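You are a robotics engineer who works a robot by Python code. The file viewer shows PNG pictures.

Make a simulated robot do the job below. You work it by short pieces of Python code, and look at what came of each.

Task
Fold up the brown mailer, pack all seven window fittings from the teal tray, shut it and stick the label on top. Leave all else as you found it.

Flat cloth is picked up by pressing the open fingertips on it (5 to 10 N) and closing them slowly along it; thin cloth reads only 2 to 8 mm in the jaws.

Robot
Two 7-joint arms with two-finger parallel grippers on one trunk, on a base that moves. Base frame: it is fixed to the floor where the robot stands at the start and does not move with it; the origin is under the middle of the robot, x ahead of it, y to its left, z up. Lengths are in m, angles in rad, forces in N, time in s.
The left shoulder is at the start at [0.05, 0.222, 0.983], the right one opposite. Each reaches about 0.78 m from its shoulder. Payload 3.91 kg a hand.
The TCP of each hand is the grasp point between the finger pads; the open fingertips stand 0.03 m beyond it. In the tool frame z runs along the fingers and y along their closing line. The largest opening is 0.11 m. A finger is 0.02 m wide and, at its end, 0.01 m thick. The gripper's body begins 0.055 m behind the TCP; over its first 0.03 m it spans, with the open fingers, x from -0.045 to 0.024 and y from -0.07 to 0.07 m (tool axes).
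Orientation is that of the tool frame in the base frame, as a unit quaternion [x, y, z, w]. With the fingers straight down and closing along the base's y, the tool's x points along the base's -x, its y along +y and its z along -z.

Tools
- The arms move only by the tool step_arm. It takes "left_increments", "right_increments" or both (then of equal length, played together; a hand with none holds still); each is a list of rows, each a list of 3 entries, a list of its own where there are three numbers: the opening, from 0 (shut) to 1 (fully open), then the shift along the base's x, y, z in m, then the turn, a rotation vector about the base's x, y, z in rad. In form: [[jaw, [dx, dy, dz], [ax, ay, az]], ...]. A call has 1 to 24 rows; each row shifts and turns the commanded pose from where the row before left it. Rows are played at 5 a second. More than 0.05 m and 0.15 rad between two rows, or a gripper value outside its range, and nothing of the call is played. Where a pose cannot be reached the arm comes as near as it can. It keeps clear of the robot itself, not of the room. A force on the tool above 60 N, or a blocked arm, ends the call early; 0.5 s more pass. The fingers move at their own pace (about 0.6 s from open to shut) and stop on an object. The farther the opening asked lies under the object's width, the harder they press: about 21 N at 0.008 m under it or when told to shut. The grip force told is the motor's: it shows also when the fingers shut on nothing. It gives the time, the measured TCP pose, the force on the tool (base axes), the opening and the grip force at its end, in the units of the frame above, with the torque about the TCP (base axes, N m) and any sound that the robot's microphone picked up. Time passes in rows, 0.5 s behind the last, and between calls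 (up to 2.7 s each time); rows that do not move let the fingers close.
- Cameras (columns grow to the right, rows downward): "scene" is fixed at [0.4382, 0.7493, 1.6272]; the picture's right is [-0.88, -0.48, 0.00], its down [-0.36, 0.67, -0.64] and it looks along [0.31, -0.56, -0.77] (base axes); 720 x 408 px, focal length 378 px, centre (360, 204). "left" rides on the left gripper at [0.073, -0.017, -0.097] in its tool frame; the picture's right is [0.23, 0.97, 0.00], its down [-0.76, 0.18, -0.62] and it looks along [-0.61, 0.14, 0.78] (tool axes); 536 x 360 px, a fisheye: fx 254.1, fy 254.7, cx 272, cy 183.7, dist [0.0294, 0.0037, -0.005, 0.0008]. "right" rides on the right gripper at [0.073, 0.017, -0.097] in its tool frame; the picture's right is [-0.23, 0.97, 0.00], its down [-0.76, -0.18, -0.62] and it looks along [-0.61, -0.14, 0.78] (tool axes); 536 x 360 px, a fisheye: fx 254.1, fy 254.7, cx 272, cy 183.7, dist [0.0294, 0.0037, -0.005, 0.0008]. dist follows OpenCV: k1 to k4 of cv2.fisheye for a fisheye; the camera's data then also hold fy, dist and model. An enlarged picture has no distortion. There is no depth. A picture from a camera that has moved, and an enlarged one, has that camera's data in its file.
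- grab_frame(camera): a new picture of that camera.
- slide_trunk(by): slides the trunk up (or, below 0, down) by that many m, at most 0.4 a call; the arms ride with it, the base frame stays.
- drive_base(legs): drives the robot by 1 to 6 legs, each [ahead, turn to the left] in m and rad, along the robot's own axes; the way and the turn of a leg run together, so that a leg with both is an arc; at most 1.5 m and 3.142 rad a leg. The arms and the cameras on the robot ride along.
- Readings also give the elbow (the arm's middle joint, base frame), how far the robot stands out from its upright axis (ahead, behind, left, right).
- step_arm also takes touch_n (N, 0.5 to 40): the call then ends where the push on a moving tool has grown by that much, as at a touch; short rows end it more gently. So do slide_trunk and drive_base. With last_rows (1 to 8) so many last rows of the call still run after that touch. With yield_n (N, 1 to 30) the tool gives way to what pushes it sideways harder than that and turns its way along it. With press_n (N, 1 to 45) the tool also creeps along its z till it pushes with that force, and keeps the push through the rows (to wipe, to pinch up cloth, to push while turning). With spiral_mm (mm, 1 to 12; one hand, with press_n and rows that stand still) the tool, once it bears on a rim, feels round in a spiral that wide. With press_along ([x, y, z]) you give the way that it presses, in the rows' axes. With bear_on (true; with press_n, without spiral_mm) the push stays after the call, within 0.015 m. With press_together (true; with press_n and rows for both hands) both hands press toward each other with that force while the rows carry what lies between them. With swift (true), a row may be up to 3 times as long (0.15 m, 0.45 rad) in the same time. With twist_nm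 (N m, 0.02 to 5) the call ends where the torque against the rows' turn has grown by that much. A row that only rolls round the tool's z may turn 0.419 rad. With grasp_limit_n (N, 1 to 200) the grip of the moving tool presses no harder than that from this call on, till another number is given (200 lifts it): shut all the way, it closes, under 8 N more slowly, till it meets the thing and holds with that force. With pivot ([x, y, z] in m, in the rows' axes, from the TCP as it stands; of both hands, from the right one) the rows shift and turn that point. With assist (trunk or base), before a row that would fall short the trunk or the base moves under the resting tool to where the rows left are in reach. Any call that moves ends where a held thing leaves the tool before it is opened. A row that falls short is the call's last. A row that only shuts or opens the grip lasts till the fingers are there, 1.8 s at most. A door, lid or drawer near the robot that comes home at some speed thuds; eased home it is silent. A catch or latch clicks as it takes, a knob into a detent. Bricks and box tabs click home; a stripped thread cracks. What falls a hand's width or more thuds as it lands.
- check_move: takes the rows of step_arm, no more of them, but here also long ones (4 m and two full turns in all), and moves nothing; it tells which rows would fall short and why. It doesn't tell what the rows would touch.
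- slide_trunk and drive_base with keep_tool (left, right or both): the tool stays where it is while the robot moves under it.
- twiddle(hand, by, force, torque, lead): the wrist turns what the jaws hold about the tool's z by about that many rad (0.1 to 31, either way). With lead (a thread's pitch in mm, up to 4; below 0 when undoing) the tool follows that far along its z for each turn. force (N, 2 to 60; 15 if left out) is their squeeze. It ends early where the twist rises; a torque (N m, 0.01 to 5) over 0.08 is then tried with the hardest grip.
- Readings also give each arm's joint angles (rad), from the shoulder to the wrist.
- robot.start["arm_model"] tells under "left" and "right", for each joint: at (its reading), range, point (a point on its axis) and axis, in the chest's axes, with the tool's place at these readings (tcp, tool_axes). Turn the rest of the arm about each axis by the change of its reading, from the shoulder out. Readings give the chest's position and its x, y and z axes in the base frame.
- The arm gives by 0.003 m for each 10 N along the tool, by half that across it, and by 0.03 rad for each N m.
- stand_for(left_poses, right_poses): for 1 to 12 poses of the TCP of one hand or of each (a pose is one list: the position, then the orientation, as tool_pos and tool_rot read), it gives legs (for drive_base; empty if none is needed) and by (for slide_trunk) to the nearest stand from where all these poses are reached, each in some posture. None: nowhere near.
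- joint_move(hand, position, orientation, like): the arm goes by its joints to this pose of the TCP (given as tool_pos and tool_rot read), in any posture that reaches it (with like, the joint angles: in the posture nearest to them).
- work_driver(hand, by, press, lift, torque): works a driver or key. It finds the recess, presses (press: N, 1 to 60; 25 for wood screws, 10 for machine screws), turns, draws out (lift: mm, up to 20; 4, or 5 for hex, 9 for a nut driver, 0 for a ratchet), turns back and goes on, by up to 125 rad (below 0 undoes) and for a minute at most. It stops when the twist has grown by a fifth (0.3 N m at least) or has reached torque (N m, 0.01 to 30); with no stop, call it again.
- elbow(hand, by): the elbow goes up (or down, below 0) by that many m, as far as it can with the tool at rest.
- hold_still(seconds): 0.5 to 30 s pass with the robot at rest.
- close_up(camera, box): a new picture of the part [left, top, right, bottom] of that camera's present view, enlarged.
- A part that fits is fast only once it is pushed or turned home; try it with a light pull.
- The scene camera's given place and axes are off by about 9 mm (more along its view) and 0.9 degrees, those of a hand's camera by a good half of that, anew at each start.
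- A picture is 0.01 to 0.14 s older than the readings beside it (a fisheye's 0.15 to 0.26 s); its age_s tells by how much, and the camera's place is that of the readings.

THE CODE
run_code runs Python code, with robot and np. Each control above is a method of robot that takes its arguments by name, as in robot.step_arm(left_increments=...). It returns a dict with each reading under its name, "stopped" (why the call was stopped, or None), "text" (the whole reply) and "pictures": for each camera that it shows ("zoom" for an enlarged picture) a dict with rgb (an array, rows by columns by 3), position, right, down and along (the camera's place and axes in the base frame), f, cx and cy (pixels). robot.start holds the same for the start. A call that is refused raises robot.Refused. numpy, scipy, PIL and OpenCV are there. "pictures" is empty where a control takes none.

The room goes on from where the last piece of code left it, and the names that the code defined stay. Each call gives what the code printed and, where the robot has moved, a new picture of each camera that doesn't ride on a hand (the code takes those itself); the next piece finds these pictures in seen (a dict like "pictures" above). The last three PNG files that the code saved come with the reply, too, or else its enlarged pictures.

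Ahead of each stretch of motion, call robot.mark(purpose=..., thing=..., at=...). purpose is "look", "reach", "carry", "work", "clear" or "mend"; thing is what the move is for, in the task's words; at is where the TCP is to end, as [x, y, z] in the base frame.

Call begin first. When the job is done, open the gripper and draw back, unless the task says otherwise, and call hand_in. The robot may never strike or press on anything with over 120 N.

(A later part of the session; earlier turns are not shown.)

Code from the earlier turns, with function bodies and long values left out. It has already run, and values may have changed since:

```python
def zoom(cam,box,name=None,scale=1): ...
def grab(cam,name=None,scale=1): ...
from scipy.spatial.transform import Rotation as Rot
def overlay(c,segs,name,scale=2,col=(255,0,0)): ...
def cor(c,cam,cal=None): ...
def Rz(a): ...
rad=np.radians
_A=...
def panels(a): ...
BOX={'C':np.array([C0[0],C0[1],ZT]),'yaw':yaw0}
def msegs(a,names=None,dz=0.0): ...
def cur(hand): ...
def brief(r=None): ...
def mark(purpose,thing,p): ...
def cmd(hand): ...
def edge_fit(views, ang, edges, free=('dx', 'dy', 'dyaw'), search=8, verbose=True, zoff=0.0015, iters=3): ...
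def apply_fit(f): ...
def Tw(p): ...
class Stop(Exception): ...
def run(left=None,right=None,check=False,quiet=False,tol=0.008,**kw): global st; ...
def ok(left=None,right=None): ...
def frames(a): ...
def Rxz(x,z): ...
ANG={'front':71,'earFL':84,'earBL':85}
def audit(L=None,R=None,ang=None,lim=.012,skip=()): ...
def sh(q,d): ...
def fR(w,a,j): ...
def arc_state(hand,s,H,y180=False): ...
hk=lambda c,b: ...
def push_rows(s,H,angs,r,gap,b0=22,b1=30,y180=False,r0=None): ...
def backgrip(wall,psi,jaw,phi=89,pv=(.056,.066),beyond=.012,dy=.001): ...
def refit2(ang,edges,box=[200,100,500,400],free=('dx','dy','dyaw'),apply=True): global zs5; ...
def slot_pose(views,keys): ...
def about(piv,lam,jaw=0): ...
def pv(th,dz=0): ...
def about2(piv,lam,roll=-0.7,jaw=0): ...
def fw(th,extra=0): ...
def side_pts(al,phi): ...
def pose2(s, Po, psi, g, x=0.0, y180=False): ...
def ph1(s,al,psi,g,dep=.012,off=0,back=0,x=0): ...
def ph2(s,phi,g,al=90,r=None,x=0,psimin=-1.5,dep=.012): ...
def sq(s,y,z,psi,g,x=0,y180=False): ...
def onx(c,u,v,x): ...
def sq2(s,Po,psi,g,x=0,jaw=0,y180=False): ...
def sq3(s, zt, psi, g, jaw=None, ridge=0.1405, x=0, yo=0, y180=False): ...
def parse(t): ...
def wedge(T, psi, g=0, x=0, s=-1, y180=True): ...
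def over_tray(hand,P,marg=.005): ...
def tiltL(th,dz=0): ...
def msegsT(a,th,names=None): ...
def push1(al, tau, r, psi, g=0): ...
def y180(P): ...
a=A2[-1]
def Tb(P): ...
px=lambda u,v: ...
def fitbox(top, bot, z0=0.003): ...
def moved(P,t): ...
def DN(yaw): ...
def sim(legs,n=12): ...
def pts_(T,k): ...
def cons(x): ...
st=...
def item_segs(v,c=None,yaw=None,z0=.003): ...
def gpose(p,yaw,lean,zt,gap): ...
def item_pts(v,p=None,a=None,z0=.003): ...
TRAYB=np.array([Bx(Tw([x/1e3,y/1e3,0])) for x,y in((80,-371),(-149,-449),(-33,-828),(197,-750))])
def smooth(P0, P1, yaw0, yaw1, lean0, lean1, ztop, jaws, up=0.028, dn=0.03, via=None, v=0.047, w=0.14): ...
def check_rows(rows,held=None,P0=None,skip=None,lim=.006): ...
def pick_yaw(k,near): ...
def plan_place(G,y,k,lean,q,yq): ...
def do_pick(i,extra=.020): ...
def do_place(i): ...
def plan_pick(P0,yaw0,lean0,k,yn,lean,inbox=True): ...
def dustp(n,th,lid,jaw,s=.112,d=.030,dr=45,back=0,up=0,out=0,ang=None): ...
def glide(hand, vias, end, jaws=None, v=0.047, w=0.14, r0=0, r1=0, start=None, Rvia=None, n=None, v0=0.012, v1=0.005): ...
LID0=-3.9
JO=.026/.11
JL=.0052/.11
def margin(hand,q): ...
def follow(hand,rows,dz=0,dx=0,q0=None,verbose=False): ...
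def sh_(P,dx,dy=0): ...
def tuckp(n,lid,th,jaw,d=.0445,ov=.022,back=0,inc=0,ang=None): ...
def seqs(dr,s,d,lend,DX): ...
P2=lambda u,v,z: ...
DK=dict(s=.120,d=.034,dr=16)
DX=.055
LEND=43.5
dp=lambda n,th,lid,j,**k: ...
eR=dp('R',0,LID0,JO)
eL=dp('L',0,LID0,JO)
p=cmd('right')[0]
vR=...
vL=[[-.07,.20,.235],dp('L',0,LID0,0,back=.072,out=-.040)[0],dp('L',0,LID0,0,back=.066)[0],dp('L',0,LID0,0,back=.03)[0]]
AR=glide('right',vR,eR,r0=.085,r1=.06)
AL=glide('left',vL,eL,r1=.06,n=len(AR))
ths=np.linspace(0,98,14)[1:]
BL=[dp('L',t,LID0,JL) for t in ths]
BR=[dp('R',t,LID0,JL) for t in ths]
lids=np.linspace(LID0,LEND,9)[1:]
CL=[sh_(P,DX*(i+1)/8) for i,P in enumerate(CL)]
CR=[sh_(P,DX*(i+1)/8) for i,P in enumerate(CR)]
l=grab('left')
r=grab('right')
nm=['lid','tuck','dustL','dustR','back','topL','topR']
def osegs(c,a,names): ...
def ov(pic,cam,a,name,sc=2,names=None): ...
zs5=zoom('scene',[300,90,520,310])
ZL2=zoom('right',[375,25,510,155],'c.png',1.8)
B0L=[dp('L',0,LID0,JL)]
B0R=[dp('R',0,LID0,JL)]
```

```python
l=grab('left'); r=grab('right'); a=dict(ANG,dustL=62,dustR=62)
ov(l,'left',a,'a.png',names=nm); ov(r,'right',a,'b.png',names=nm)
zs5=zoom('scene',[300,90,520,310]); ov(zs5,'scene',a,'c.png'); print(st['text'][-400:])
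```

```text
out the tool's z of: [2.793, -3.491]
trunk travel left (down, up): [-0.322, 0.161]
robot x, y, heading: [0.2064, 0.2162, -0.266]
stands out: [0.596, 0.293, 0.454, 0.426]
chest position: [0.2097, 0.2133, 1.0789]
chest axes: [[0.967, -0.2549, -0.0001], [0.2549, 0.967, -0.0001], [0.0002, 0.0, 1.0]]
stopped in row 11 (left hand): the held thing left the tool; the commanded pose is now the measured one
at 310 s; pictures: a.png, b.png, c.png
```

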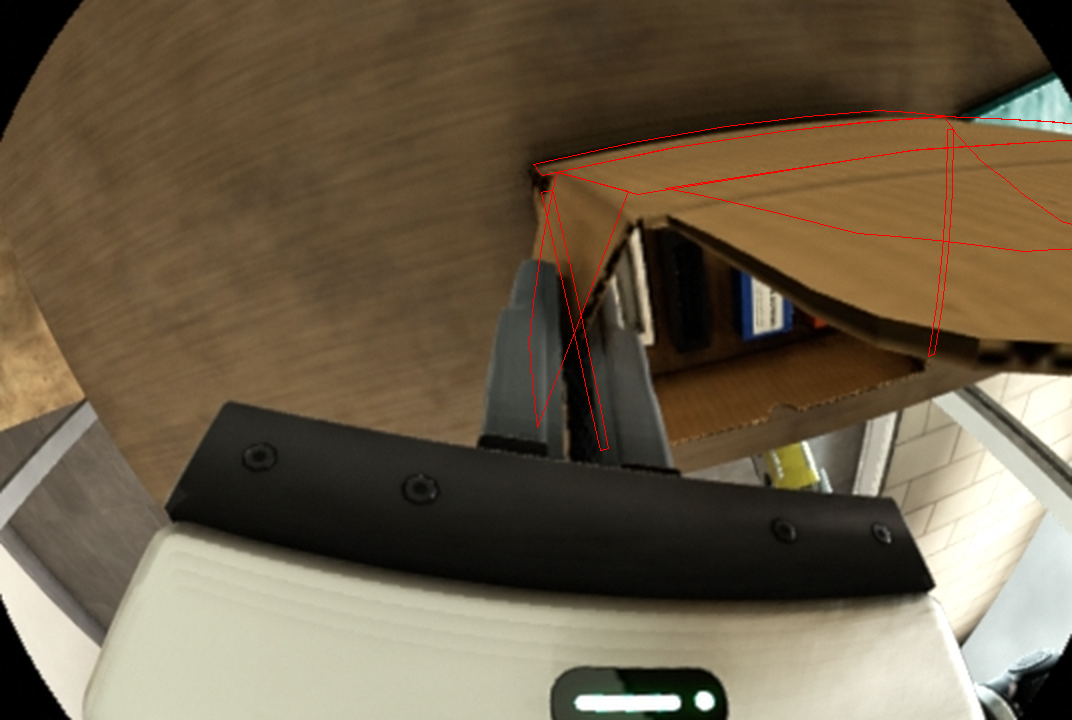

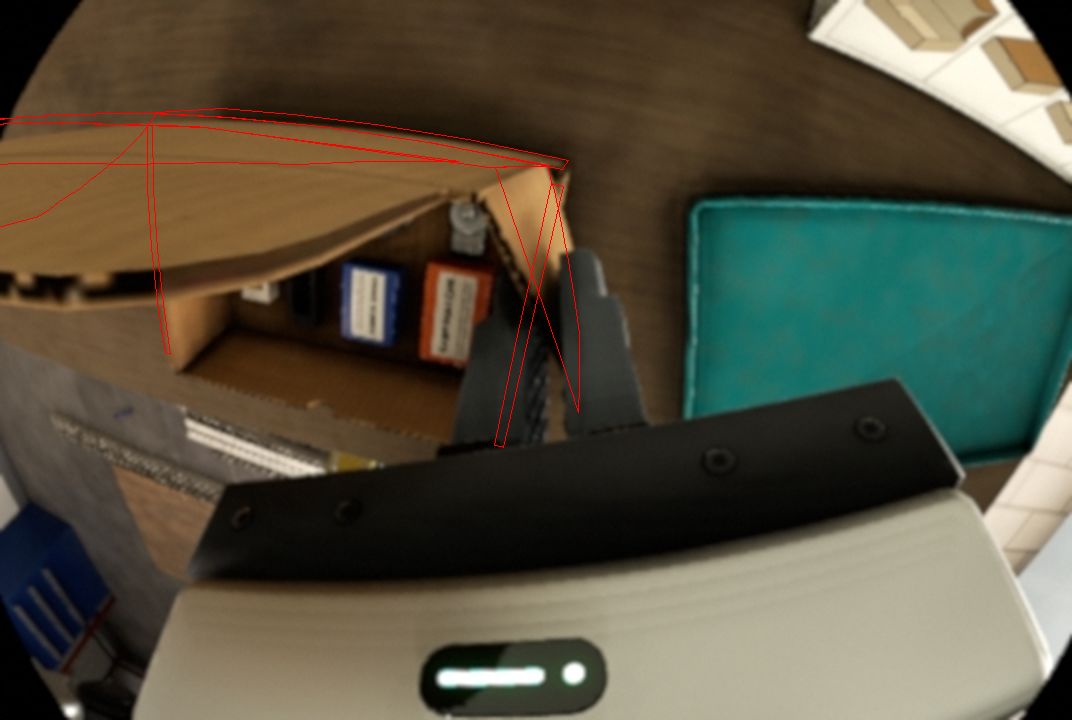

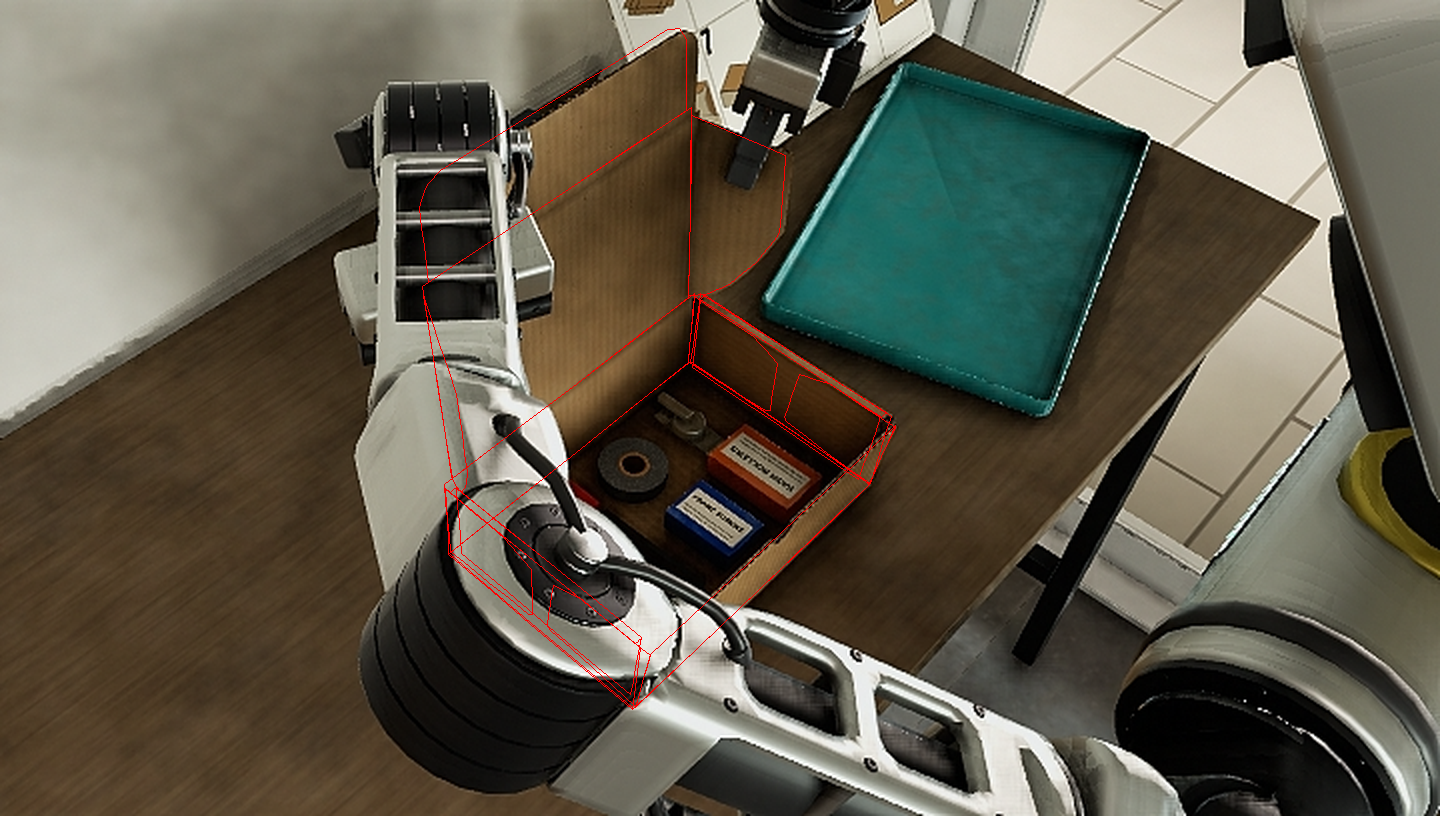

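```python
a=dict(ANG,dustL=58,dustR=58,lid=-2)
f=edge_fit([(zs5,'scene')],a,[('tuck',0),('tuck',1),('tuck',2),('tuck',3),('dustR',4),('dustR',3),('dustR',2)],free=('lid','dustR'),search=6)
zl=zoom('left',[250,60,380,200]); zr=zoom('right',[190,60,320,200])
for nme,c,cam in(('a.png',zl,'left'),('b.png',zr,'right')): ov(c,cam,a,nme,1.5,nm)
def flatc(hand,a,panel):
    A,t=frames(a)[panel]; p,R=cur(hand); return A.T@(p+R@[0,0,.03]-t),A.T@R
for hd,n in(('left','L'),('right','R')):
    q,Rq=flatc(hd,a,'dust'+n); print(hd,np.round(q*1000,1),np.round(Rq[:,1],3),np.round(Rq[:,2],3))
```

```text
{'lid': 0.5, 'dustR': 1.68} n 40 med|r| 0.3
left [288.9 161.3   1.5] [ 0.015 -0.107  0.994] [-0.969 -0.245 -0.011]
right [ 289.8 -160.7    1.7] [-0.018 -0.111 -0.994] [-0.968  0.25  -0.01 ]
at 310 s; pictures: a.png, b.png
```

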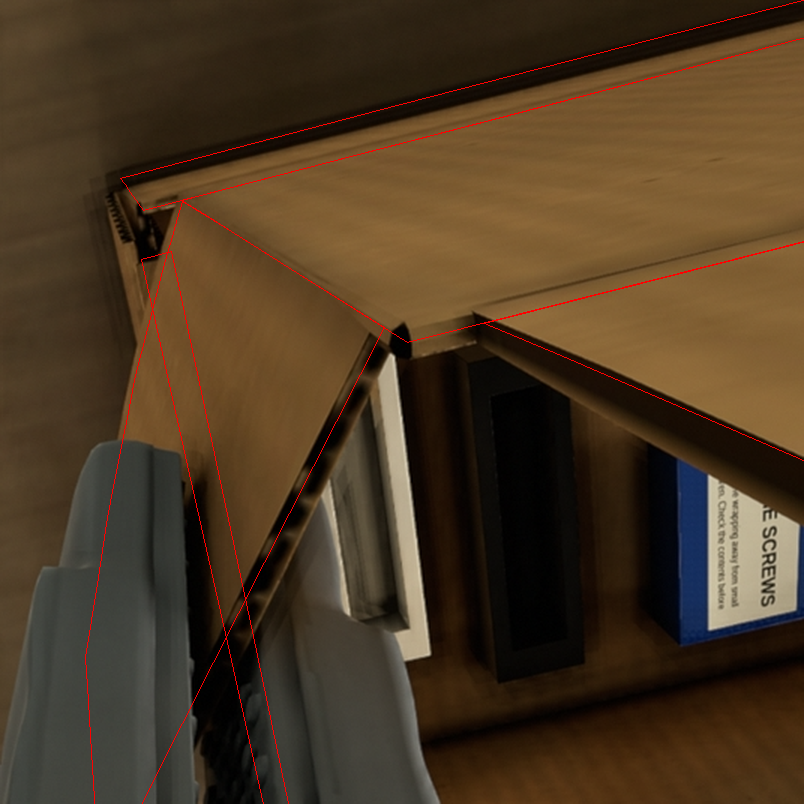

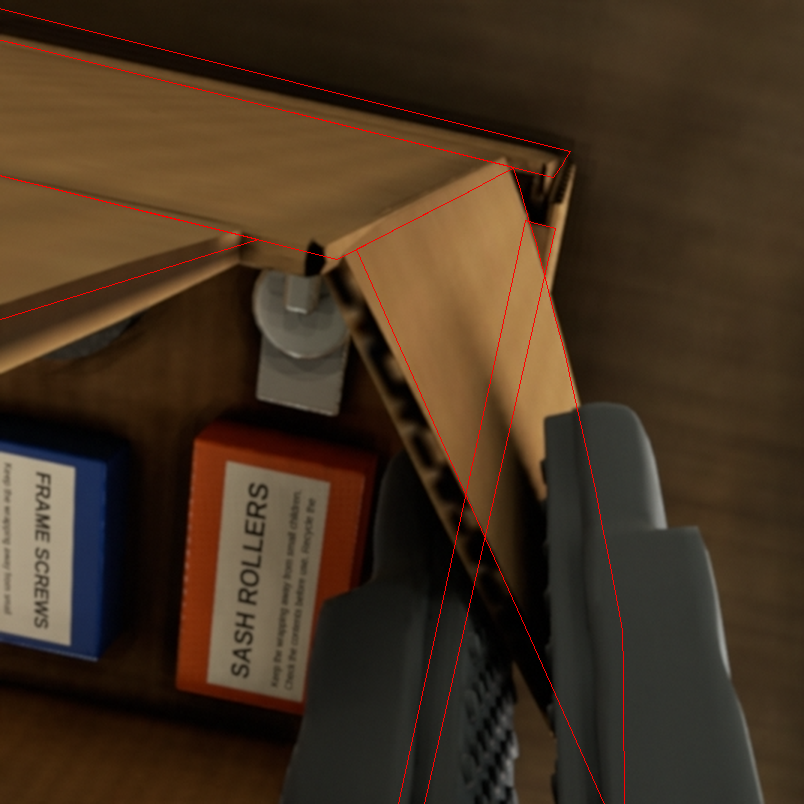

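```python
import time, inspect
z=zoom('scene',[200,60,520,300],'a.png',1)
print(z['rgb'].shape)
l=grab('left','l.png',1.5); r=grab('right','r.png',1.5)
brief()
```

```text
(408, 720, 3)
t 309.9 stopped: stopped in row 11 (left hand): the held thing left the tool; the commanded pose is now the measured one | base [-445.  -28.] chest z 1.0789
  left [ 71.6 149.3 230.7] z [ 0.137 -0.12  -0.983] y [-0.434 -0.9    0.05 ] F [0.1 2.1 0.2] T [ 0.02 -0.03 -0.04] gap 0.0052 1.6
  right [  72.  -148.9  231.5] z [ 0.141  0.124 -0.982] y [ 0.429 -0.902 -0.052] F [ 0.4 -1.4  0. ] T [0.03 0.01 0.04] gap 0.0064 1.7
   > left joints allow a turn about the tool's z of: [3.316, -2.793]
   > right joints allow a turn about the tool's z of: [2.793, -3.491]
   > stopped in row 11 (left hand): the held thing left the tool; the commanded pose is now the measured one
at 310 s; pictures: a.png, l.png, r.png
```

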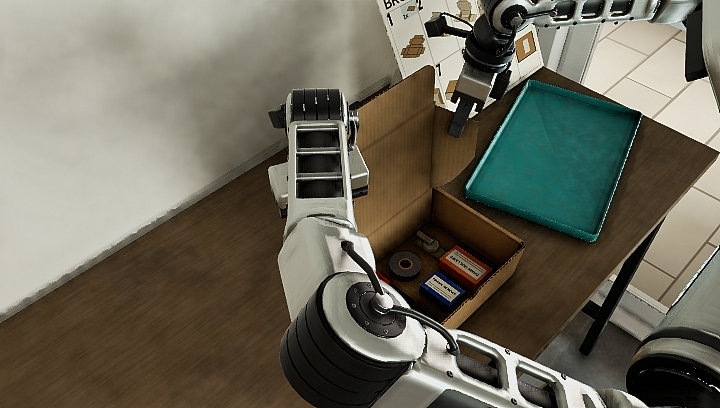

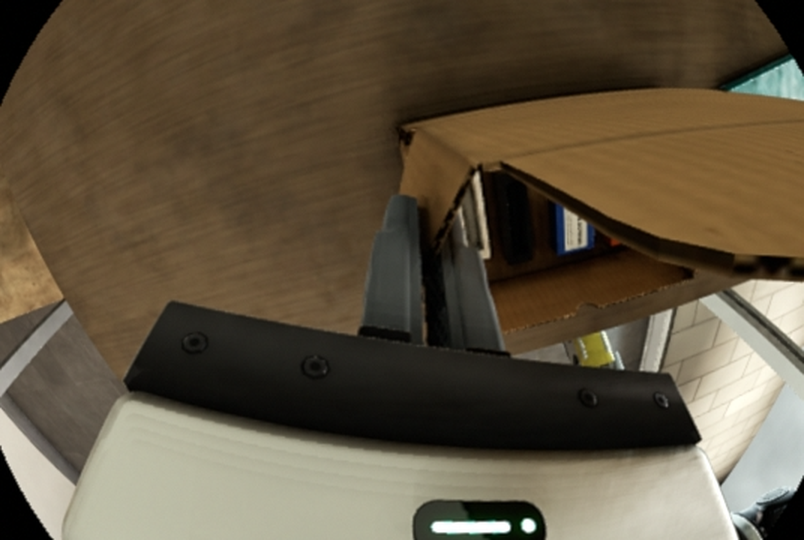

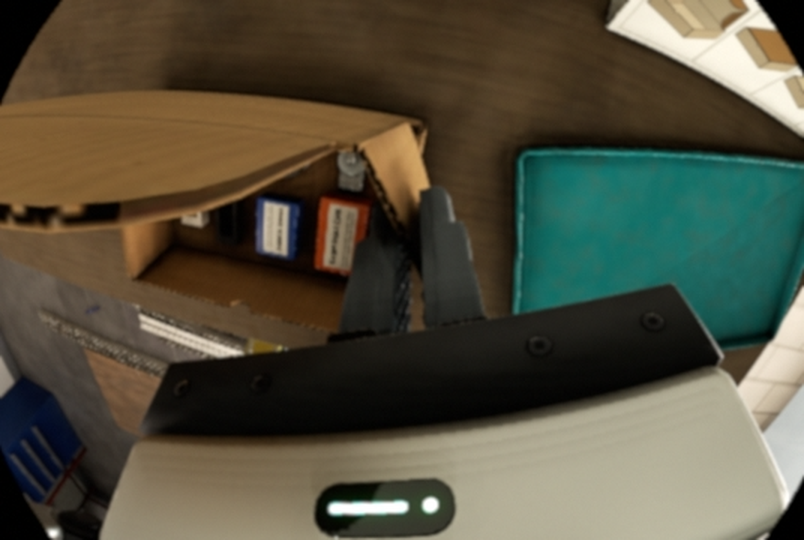

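```python
for n,hd in (('L','left'),('R','right')):
    best=None
    for th in np.arange(55,70,.5):
        for lid in np.arange(-5,1,.25):
            P=dp(n,th,lid,0); p,R=cur(hd)
            e=np.linalg.norm(P[0]-p)*1000; er=np.degrees(np.linalg.norm(Rot.from_matrix(P[1]@R.T).as_rotvec()))
            c=e+er
            if best is None or c<best[0]: best=(c,th,lid,e,er,(P[0]-p)*1000)
    print(n,best)
    print(' vs lid -2, th 64', (dp(n,64,-2,0)[0]-cur(hd)[0])*1000)
for th in (64,72,80,88,96):
    print(th,np.round(dp('L',th,-2,0)[0]*1000,1), np.round(dp('L',th,-2,0)[1][:,2],2))
for t in (-2,10,20,30,43.5):
    P=dp('L',96,t,0); print(t,np.round(P[0]*1000,1), np.round(P[1][:,2],2), np.round(panels(dict(ANG,lid=t,dustL=96))['dustL']*1000).tolist())
```

```text
L (np.float64(3.445544349283469), np.float64(64.0), np.float64(-3.75), np.float64(3.1465222491329583), np.float64(0.29902210015051073), array([ 1.2804, -2.7563,  0.815 ]))
 vs lid -2, th 64 [-3.3542 -2.7563  0.0856]
R (np.float64(2.950969796381058), np.float64(64.0), np.float64(-3.5), np.float64(2.3709971262776985), np.float64(0.5799726701033596), array([ 0.2236,  2.3591, -0.0806]))
 vs lid -2, th 64 [-3.7475  2.3591 -0.7144]
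64 [ 68.2 146.5 230.8] [ 0.17 -0.12 -0.98]
72 [ 66.  141.1 231. ] [ 0.19 -0.09 -0.98]
80 [ 64.6 135.3 231.1] [ 0.2  -0.05 -0.98]
88 [ 64.  129.5 231.1] [ 0.2  -0.01 -0.98]
96 [ 64.2 123.6 231.1] [ 0.2   0.03 -0.98]
-2 [ 64.2 123.6 231.1] [ 0.2   0.03 -0.98] [[95.0, 128.0, 81.0], [82.0, 127.0, 86.0], [64.0, 125.0, 101.0], [46.0, 123.0, 128.0], [33.0, 121.0, 158.0], [39.0, 121.0, 226.0], [107.0, 128.0, 245.0]]
10 [ 33.3 123.6 221.5] [ 0.4   0.03 -0.92] [[94.0, 128.0, 81.0], [81.0, 127.0, 83.0], [60.0, 125.0, 94.0], [37.0, 123.0, 117.0], [18.0, 121.0, 144.0], [10.0, 121.0, 211.0], [73.0, 128.0, 244.0]]
20 [  9.6 123.6 208.7] [ 0.55  0.03 -0.83] [[94.0, 128.0, 81.0], [80.0, 127.0, 81.0], [58.0, 125.0, 88.0], [32.0, 123.0, 107.0], [8.0, 121.0, 130.0], [-12.0, 121.0, 194.0], [44.0, 128.0, 238.0]]
30 [-11.6 123.6 192. ] [ 0.69  0.03 -0.73] [[93.0, 128.0, 81.0], [80.0, 127.0, 78.0], [57.0, 125.0, 82.0], [28.0, 123.0, 95.0], [1.0, 121.0, 114.0], [-30.0, 121.0, 174.0], [18.0, 128.0, 227.0]]
43.5 [-35.  123.6 164.2] [ 0.84  0.03 -0.55] [[93.0, 128.0, 81.0], [81.0, 127.0, 75.0], [58.0, 125.0, 73.0], [26.0, 123.0, 79.0], [-5.0, 121.0, 91.0], [-49.0, 121.0, 142.0], [-15.0, 128.0, 205.0]]
at 310 s; pictures: none, as the robot has not moved
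```

```python
ths=[66,72,79,86,92,96]
L=[dp('L',t,-2.5,0) for t in ths]; R=[dp('R',t,-2.5,0) for t in ths]
ok(L,R)
mark('work','fold the mailer lid\'s side flaps',L[-1][0])
run(left=L,right=R,grasp_limit_n=14)
l=grab('left','l.png',1.5); r=grab('right','r.png',1.5)
```

```text
t 311.7 stopped: None | base [-445.  -28.] chest z 1.0783
  left [ 66.5 122.4 230. ] z [ 0.191  0.028 -0.981] y [ 0.106 -0.994 -0.007] F [-0.  2.  1.] T [-0.03  0.23 -0.02] gap 0.0026 13.0
  right [  67.1 -123.   231.2] z [ 0.19  -0.027 -0.981] y [-0.106 -0.994  0.007] F [-0.  -0.2  0.2] T [ 0.01 -0.06  0.1 ] gap 0.0024 12.7
   > left joints allow a turn about the tool's z of: [4.014, -2.094]
   > right joints allow a turn about the tool's z of: [2.094, -4.014]
at 312 s; pictures: scene, l.png, r.png
```

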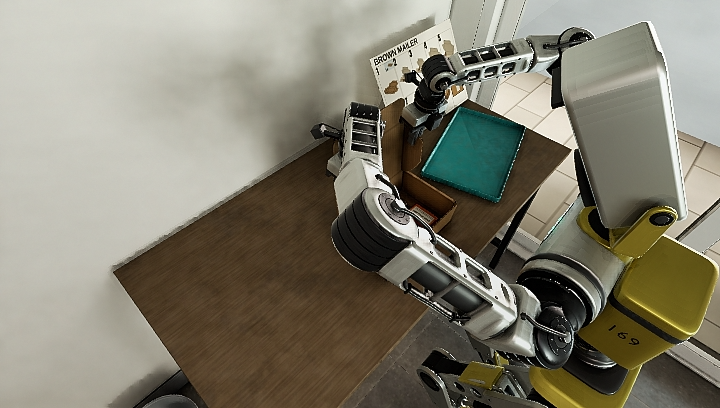

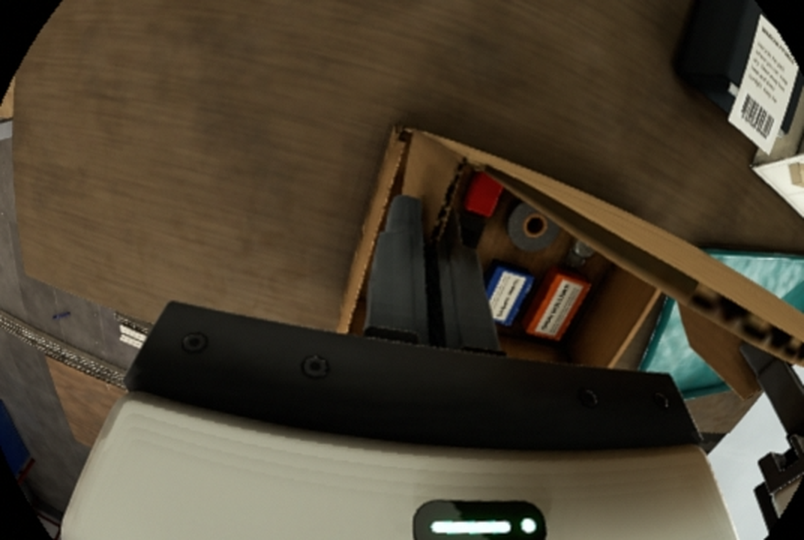

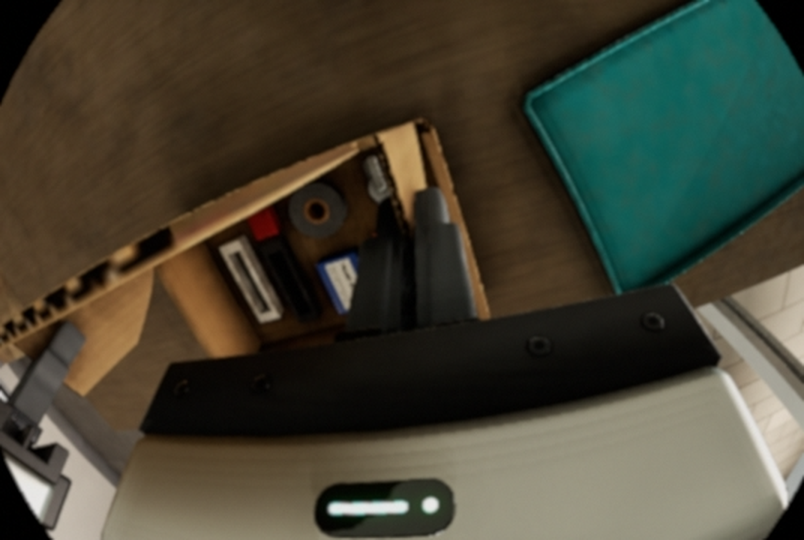

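```python
A=dict(ANG,lid=-2.5,dustL=96,dustR=96)
ov(l,'left',A,'l.png',2,['front','back','topL','topR','dustL','dustR','lid','tuck'])
ov(r,'right',A,'r.png',2,['front','back','topL','topR','dustL','dustR','lid','tuck'])
ts=np.linspace(-2.5,LEND,9)[1:]
dxs=np.array([0.002,.006,.013,.021,.030,.040,.049,.055])
L=[sh_(dp('L',96,t,0),d) for t,d in zip(ts,dxs)]; R=[sh_(dp('R',96,t,0),d) for t,d in zip(ts,dxs)]
ok(L,R); print(ts)
```

```text
[ 3.25  9.   14.75 20.5  26.25 32.   37.75 43.5 ]
at 312 s; pictures: scene, l.png, r.png
```

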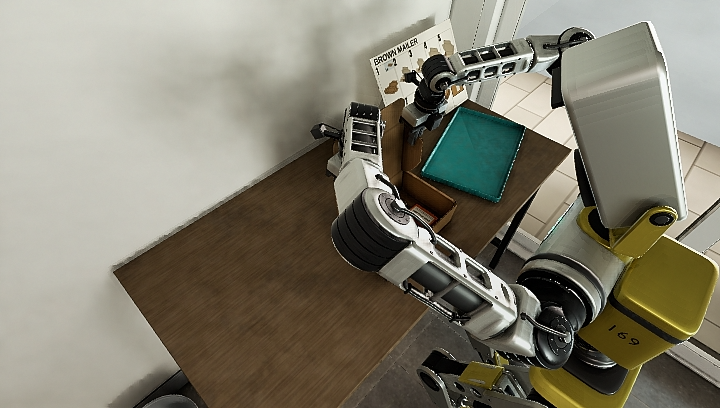

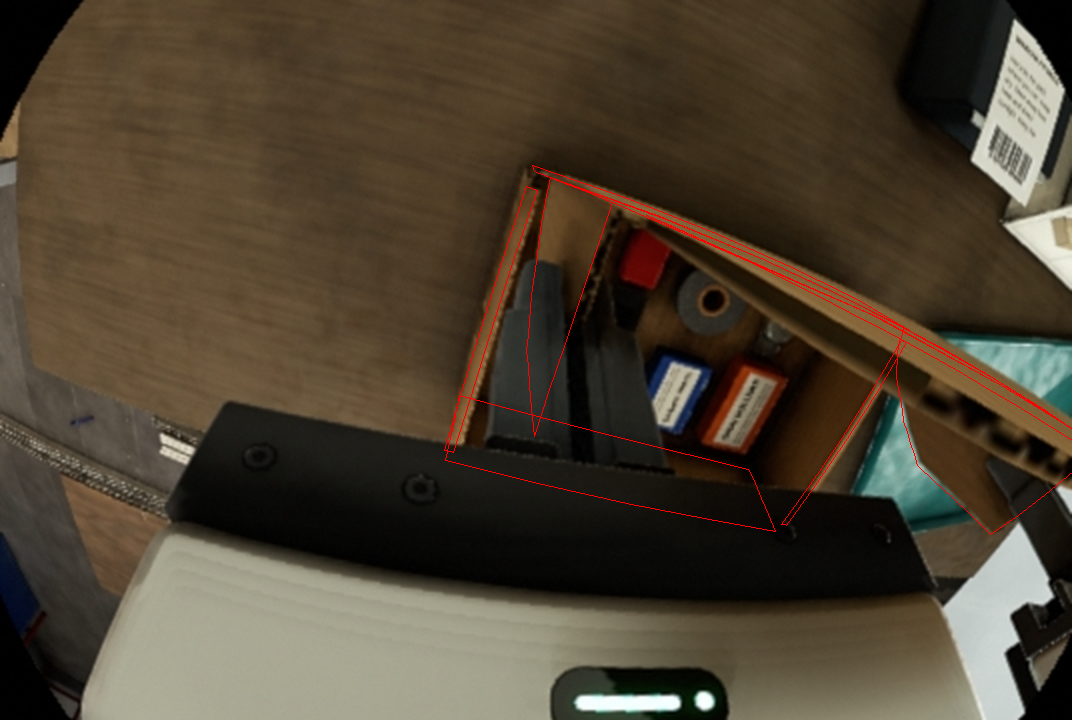

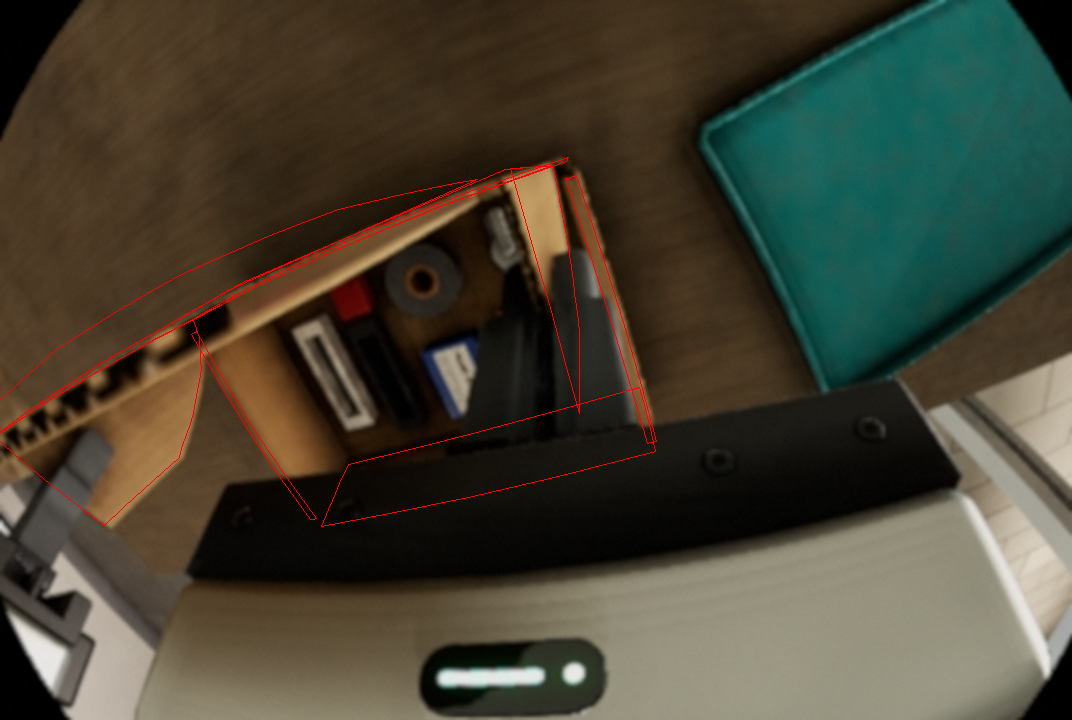

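```python
CL3=zoom('left',[420,0,536,120],'a.png',1.8)
print(CL3['rgb'].shape)
def tryok(L=None,R=None):
    try: ok(L,R); return 'ok'
    except Stop as e: return str(e)[:600]
for dxs in ([0,0,0,.004,.013,.026,.041,.055],[0,0,0,0,.006,.02,.038,.055],[0,0,0,0,0,.01,.03,.055],[0]*8):
    L=[sh_(dp('L',96,t,0),d) for t,d in zip(ts,dxs)]; R=[sh_(dp('R',96,t,0),d) for t,d in zip(ts,dxs)]
    print(dxs,tryok(L,R))
```

```text
(536, 536, 3)
[0, 0, 0, 0.004, 0.013, 0.026, 0.041, 0.055] ok
[0, 0, 0, 0, 0.006, 0.02, 0.038, 0.055] ok
[0, 0, 0, 0, 0, 0.01, 0.03, 0.055] ok
[0, 0, 0, 0, 0, 0, 0, 0] left hand would fall short: row 8 (row 8: joint 4 at its end (1 is at the shoulder); short by 0.004 m and 0.017 rad; the last pose is in reach with the trunk moved by 0.05 m; with assist the robot looks for a place from which the rows are in reach)
at 312 s; pictures: scene, a.png
```

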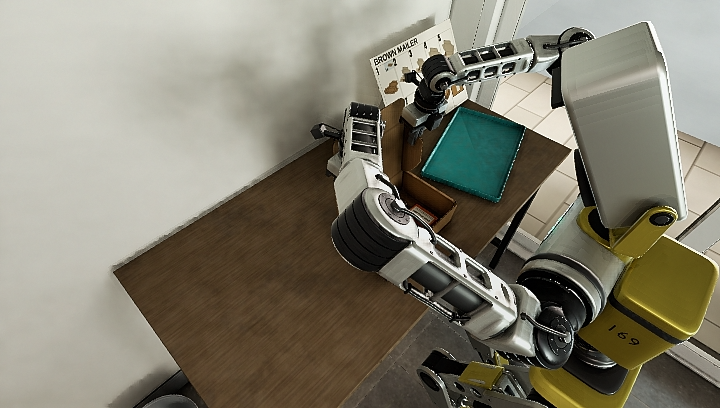

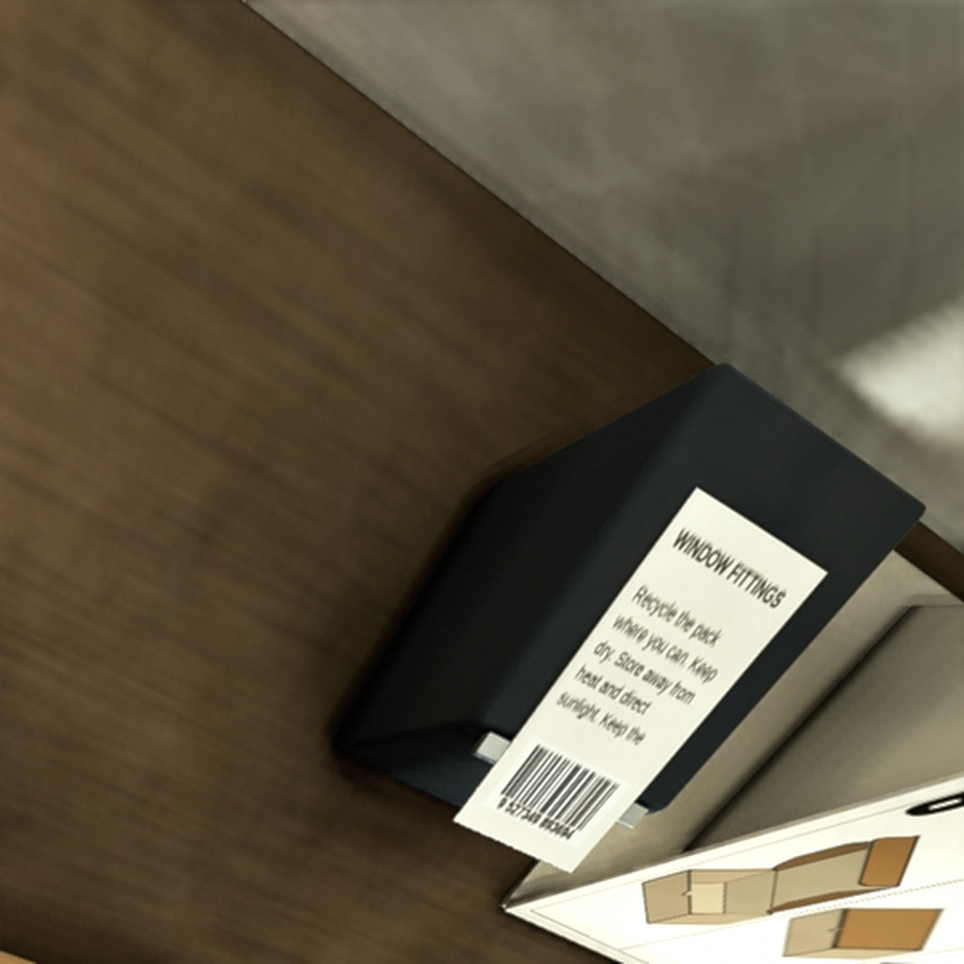

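```python
def labR(yaw,pitch,cam=-1):
    z=Rz(rad(yaw))@np.array([np.cos(rad(pitch)),0,-np.sin(rad(pitch))]); x=Rz(rad(yaw))@np.array([0,cam,0.]); return Rxz(x,z)
def labp(tip,yaw,pitch,jaw=0,cam=-1):
    R=labR(yaw,pitch,cam); return (np.array(tip,float)-.03*R[:,2],R,jaw)
rng=np.random.default_rng(0)
def bestq(hand,P,dz=0,dx=0,N=14):
    rg=_A[hand][3]; best=(-9,None,None)
    for i in range(N):
        q0=np.array(st[hand+'_joint angles']) if i==0 else rg[:,0]+(rg[:,1]-rg[:,0])*(.2+.6*rng.random(7))
        w,q=follow(hand,[P]*4,dz,dx,q0)
        w,q=follow(hand,[P],dz,dx,q)
        if w[0]>best[0]: best=(w[0],w[1],np.round(q,2))
    return best
t0=time.time()
print(_A['right'][3].round(2).tolist(), np.round(st['right_joint angles'],2), [l for l in st['text'].split('\n') if 'trunk' in l])
for yaw,pitch in ((0,0),(25,0),(25,10),(45,0),(45,10)):
    print(yaw,pitch,'pick',bestq('right',labp([.241,-.166,.071],yaw,pitch),N=6),'\n      place',bestq('right',labp([.055-.036,0,.097],yaw,pitch),N=6))
print(time.time()-t0)
```

```text
[[-1.15, 2.97], [-0.4, 2.57], [-2.57, 2.57], [0.03, 2.51], [-2.86, 2.86], [-2.01, 2.01], [-3.0, 3.0]] [ 2.16  0.37 -2.03  1.49 -1.18  1.34  1.1 ] ['trunk travel left (down, up): [-0.322, 0.161]']
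0 0 pick (0.889, 2, array([ 0.94,  0.49, -1.36,  1.37, -0.69, -0.91,  0.27])) 
      place (0.523, 2, array([ 0.37,  0.12, -1.21,  1.9 , -1.08, -1.34, -0.33]))
25 0 pick (1.054, 2, array([ 0.95,  0.65, -1.35,  1.31, -1.28, -0.36,  0.88])) 
      place (0.436, 4, array([ 0.02,  0.17, -0.74,  2.08, -0.65, -0.54, -0.85]))
25 10 pick (1.095, 2, array([ 1.04,  0.69, -1.38,  1.39, -0.51, -0.27,  0.2 ])) 
      place (0.359, 4, array([ 1.4 ,  0.41, -2.05,  2.15, -0.33, -1.38,  0.33]))
45 0 pick (0.973, 4, array([ 0.89,  0.58, -1.07,  1.01, -0.08,  0.49, -0.48])) 
      place (0.464, 4, array([ 0.42,  0.61, -1.01,  2.05, -0.48, -0.35, -0.44]))
45 10 pick (1.033, 2, array([ 0.95,  0.63, -1.08,  1.11, -0.6 ,  0.39,  0.05])) 
      place (0.387, 4, array([ 1.51,  0.61, -2.14,  2.13, -0.58, -0.85,  0.48]))
6.5088489055633545
at 312 s; pictures: none, as the robot has not moved
```

```python
ts1=[1,7,14,21,27]
L=[dp('L',96,t,0) for t in ts1]; R=[dp('R',96,t,0) for t in ts1]
ok(L,R)
mark('work','shut the mailer: lower the lid with its side flaps inside',sh_(dp('L',96,LEND,0),DX)[0])
run(left=L,right=R)
l=grab('left'); r=grab('right')
A=dict(ANG,lid=27,dustL=96,dustR=96,tuck=6)
ov(l,'left',A,'l.png',2,['front','back','topL','topR','dustL','dustR','lid','tuck'])
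ov(r,'right',A,'r.png',2,['front','back','topL','topR','dustL','dustR','lid','tuck'])
```

```text
t 313.2 stopped: None | base [-445.  -28.] chest z 1.0792
  left [ -3.7 123.6 199.1] z [ 0.655  0.03  -0.755] y [ 0.096 -0.994  0.044] F [-0.8  0.5  2.4] T [ 0.14 -0.24 -0.08] gap 0.0026 12.7
  right [  -5.4 -124.1  198. ] z [ 0.653 -0.03  -0.757] y [-0.093 -0.995 -0.041] F [ 1.2 -2.4  3.9] T [ 0.03 -0.26  0.06] gap 0.0024 12.7
   > left joints allow a turn about the tool's z of: [4.887, -1.396]
   > right joints allow a turn about the tool's z of: [1.222, -5.061]
at 313 s; pictures: scene, l.png, r.png
```

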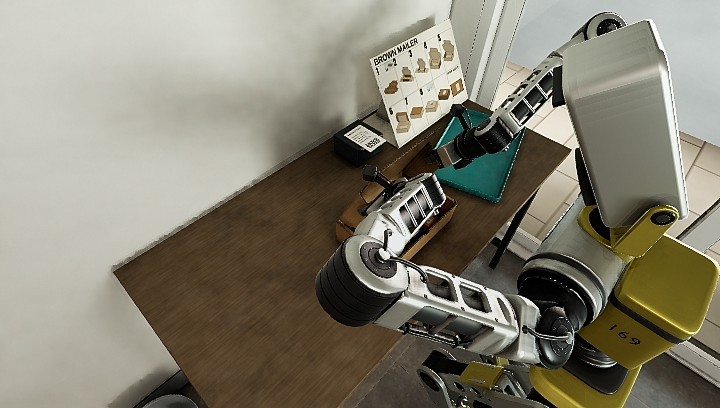

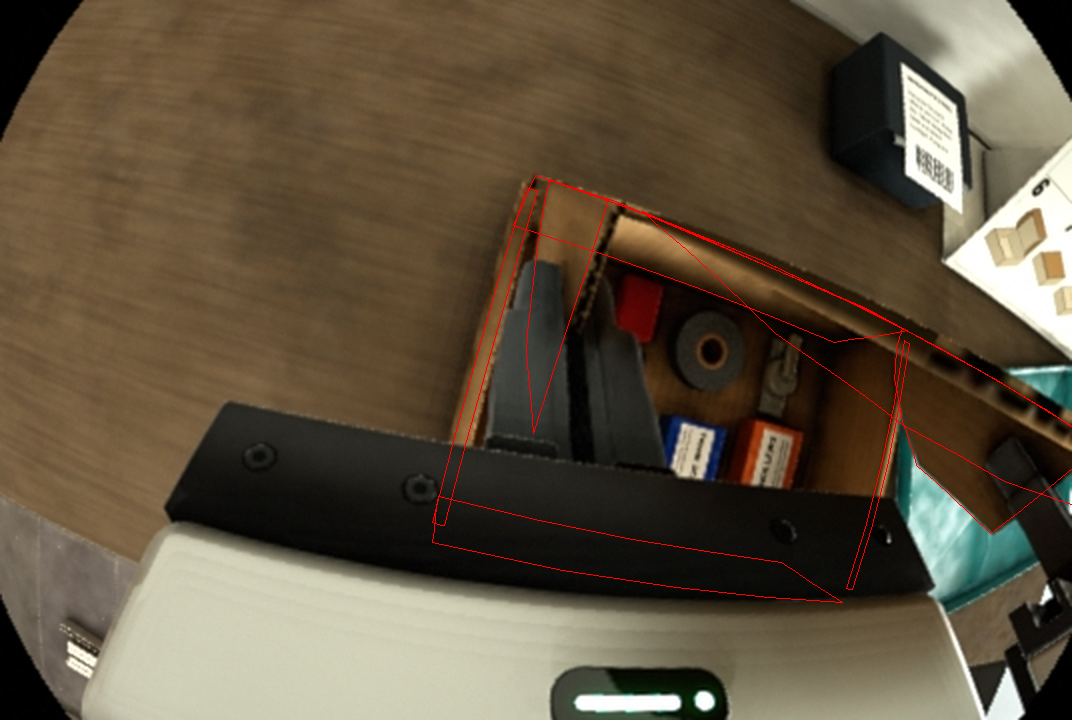

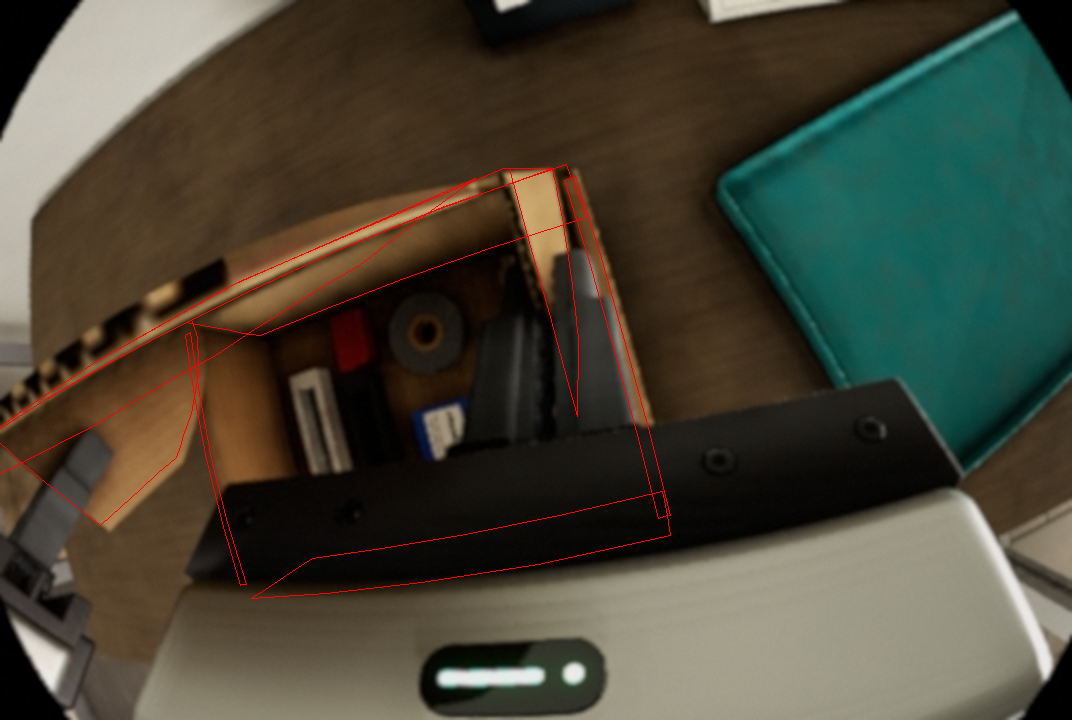

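```python
ts2=[29.5,33,37,40.5,43,43.5]; dxs=[.003,.013,.027,.041,.052,.055]
up=lambda P,dz:(P[0]+[0,0,dz],P[1],P[2])
L=[up(sh_(dp('L',96,t,0),d),.0012) for t,d in zip(ts2,dxs)]; R=[up(sh_(dp('R',96,t,0),d),.0012) for t,d in zip(ts2,dxs)]
ok(L,R)
run(left=L,right=R)
BOX0=dict(BOX)
apply_fit({'dx':DX}); 
TRAYB0=np.array(TRAYB).copy(); print(TRAYB0)
l=grab('left'); r=grab('right')
A=dict(ANG,lid=43.5,dustL=96,dustR=96,tuck=6)
ov(l,'left',A,'l.png',2,['front','back','topL','topR','dustL','dustR','lid','tuck'])
ov(r,'right',A,'r.png',2,['front','back','topL','topR','dustL','dustR','lid','tuck'])
zs=zoom('scene',[300,110,500,290]); ov(zs,'scene',A,'a.png',1.5,['front','back','topL','topR','outL','dustL','dustR','lid','tuck'])
```

```text
t 315.0 stopped: None | base [-445.  -28.] chest z 1.0808
  left [ 21.  123.4 165.6] z [ 0.842  0.034 -0.538] y [ 0.086 -0.994  0.072] F [-2.5  4.   4.7] T [ 0.11 -0.05  0.12] gap 0.0026 12.9
  right [  21.3 -121.8  166.1] z [ 0.841 -0.028 -0.54 ] y [-0.079 -0.994 -0.071] F [-1.5 -2.7  2.3] T [ 0.09 -0.17  0.01] gap 0.0024 12.4
   > left joints allow a turn about the tool's z of: [5.411, -1.745]
   > right joints allow a turn about the tool's z of: [1.571, -5.585]
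[[ 0.0766 -0.2092  0.    ]
 [-0.1521 -0.288   0.    ]
 [-0.0348 -0.6666  0.    ]
 [ 0.1949 -0.5878  0.    ]]
at 315 s; pictures: scene, l.png, r.png, a.png
```

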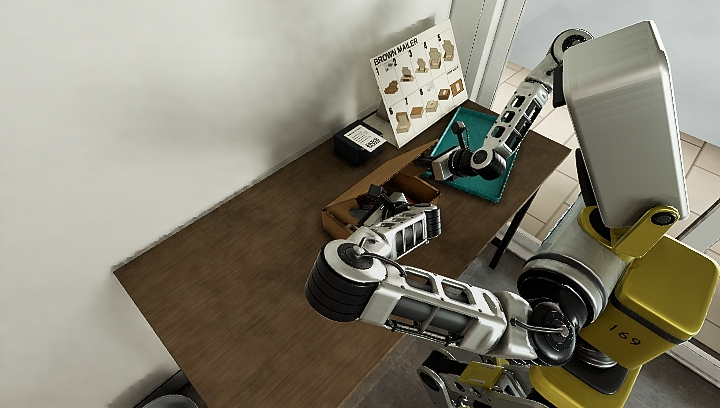

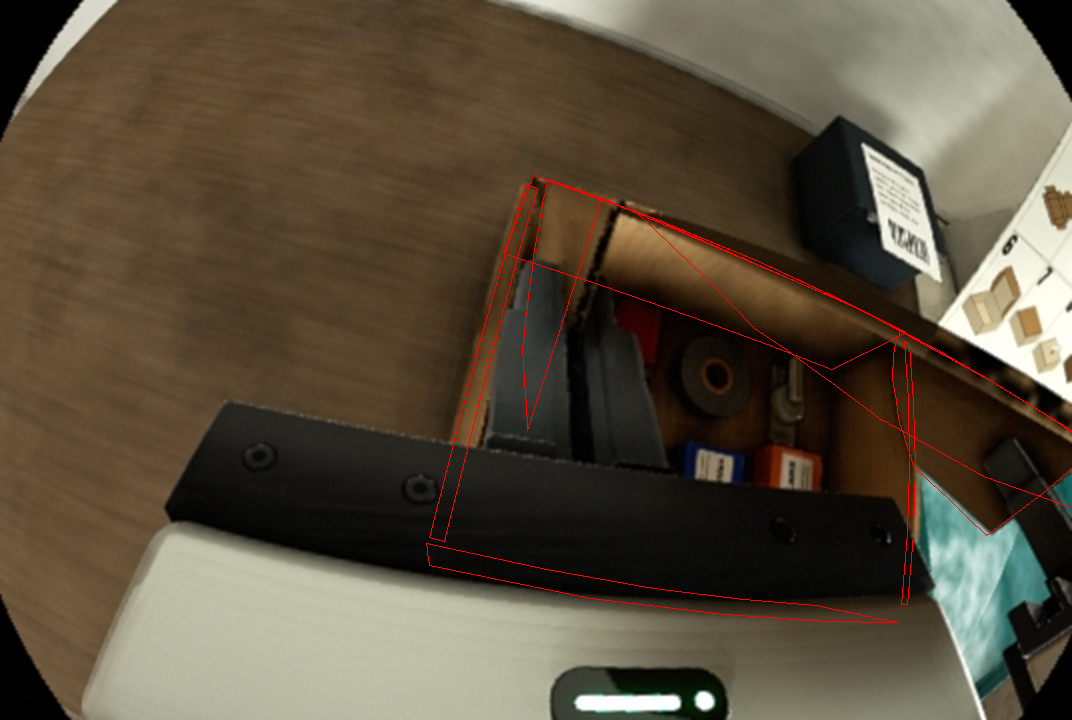

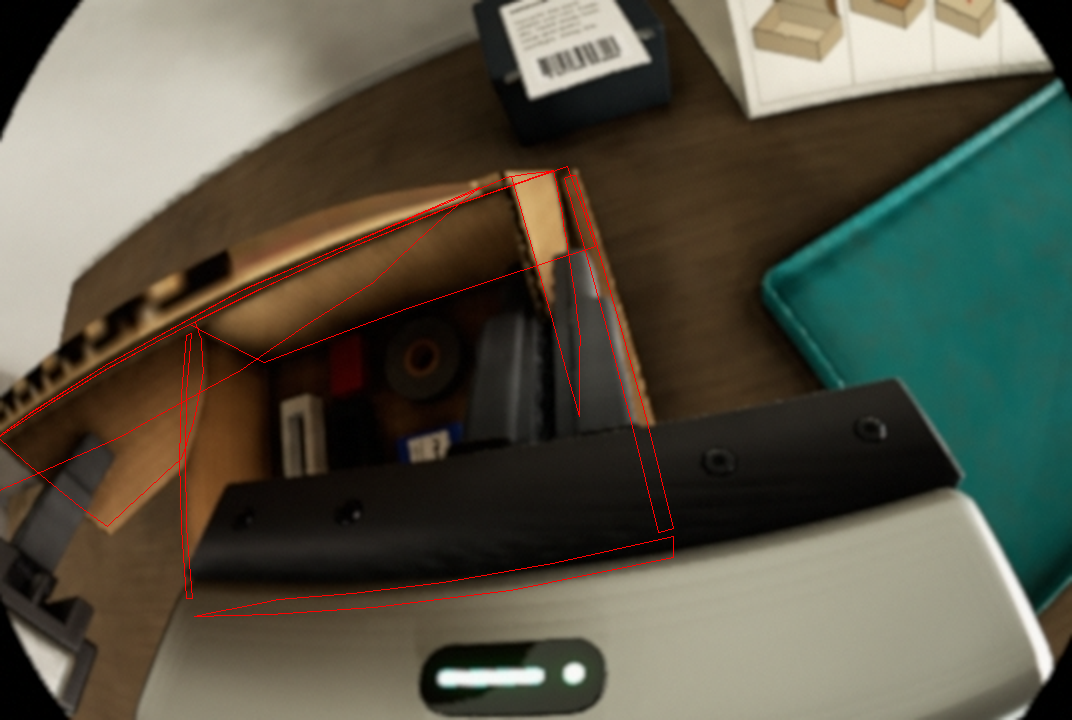

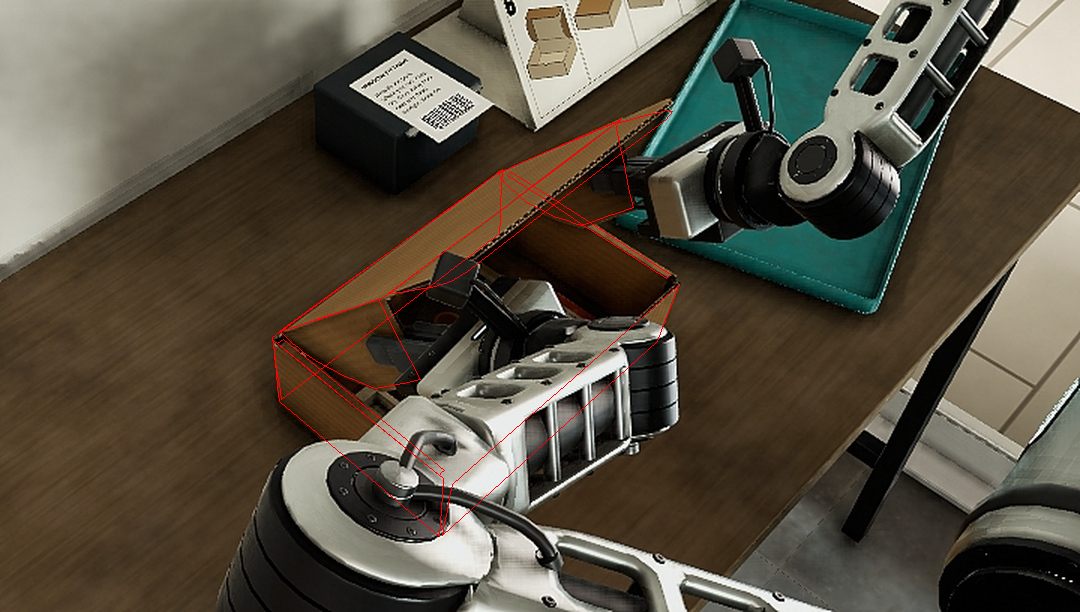

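```python
TRAYB=TRAYB0-[DX,0,0]
CL4=zoom('right',[220,0,350,75],'a.png',1.5)
CLS=zoom('scene',[350,112,400,162],'b.png',1.5)
A=dict(ANG,lid=43.5,dustL=96,dustR=96,tuck=5)
zt=zoom('scene',[370,120,450,200]); ov(zt,'scene',A,'c.png',2,['dustR','lid','tuck','topR'])
```

```text
at 315 s; pictures: a.png, b.png, c.png
```

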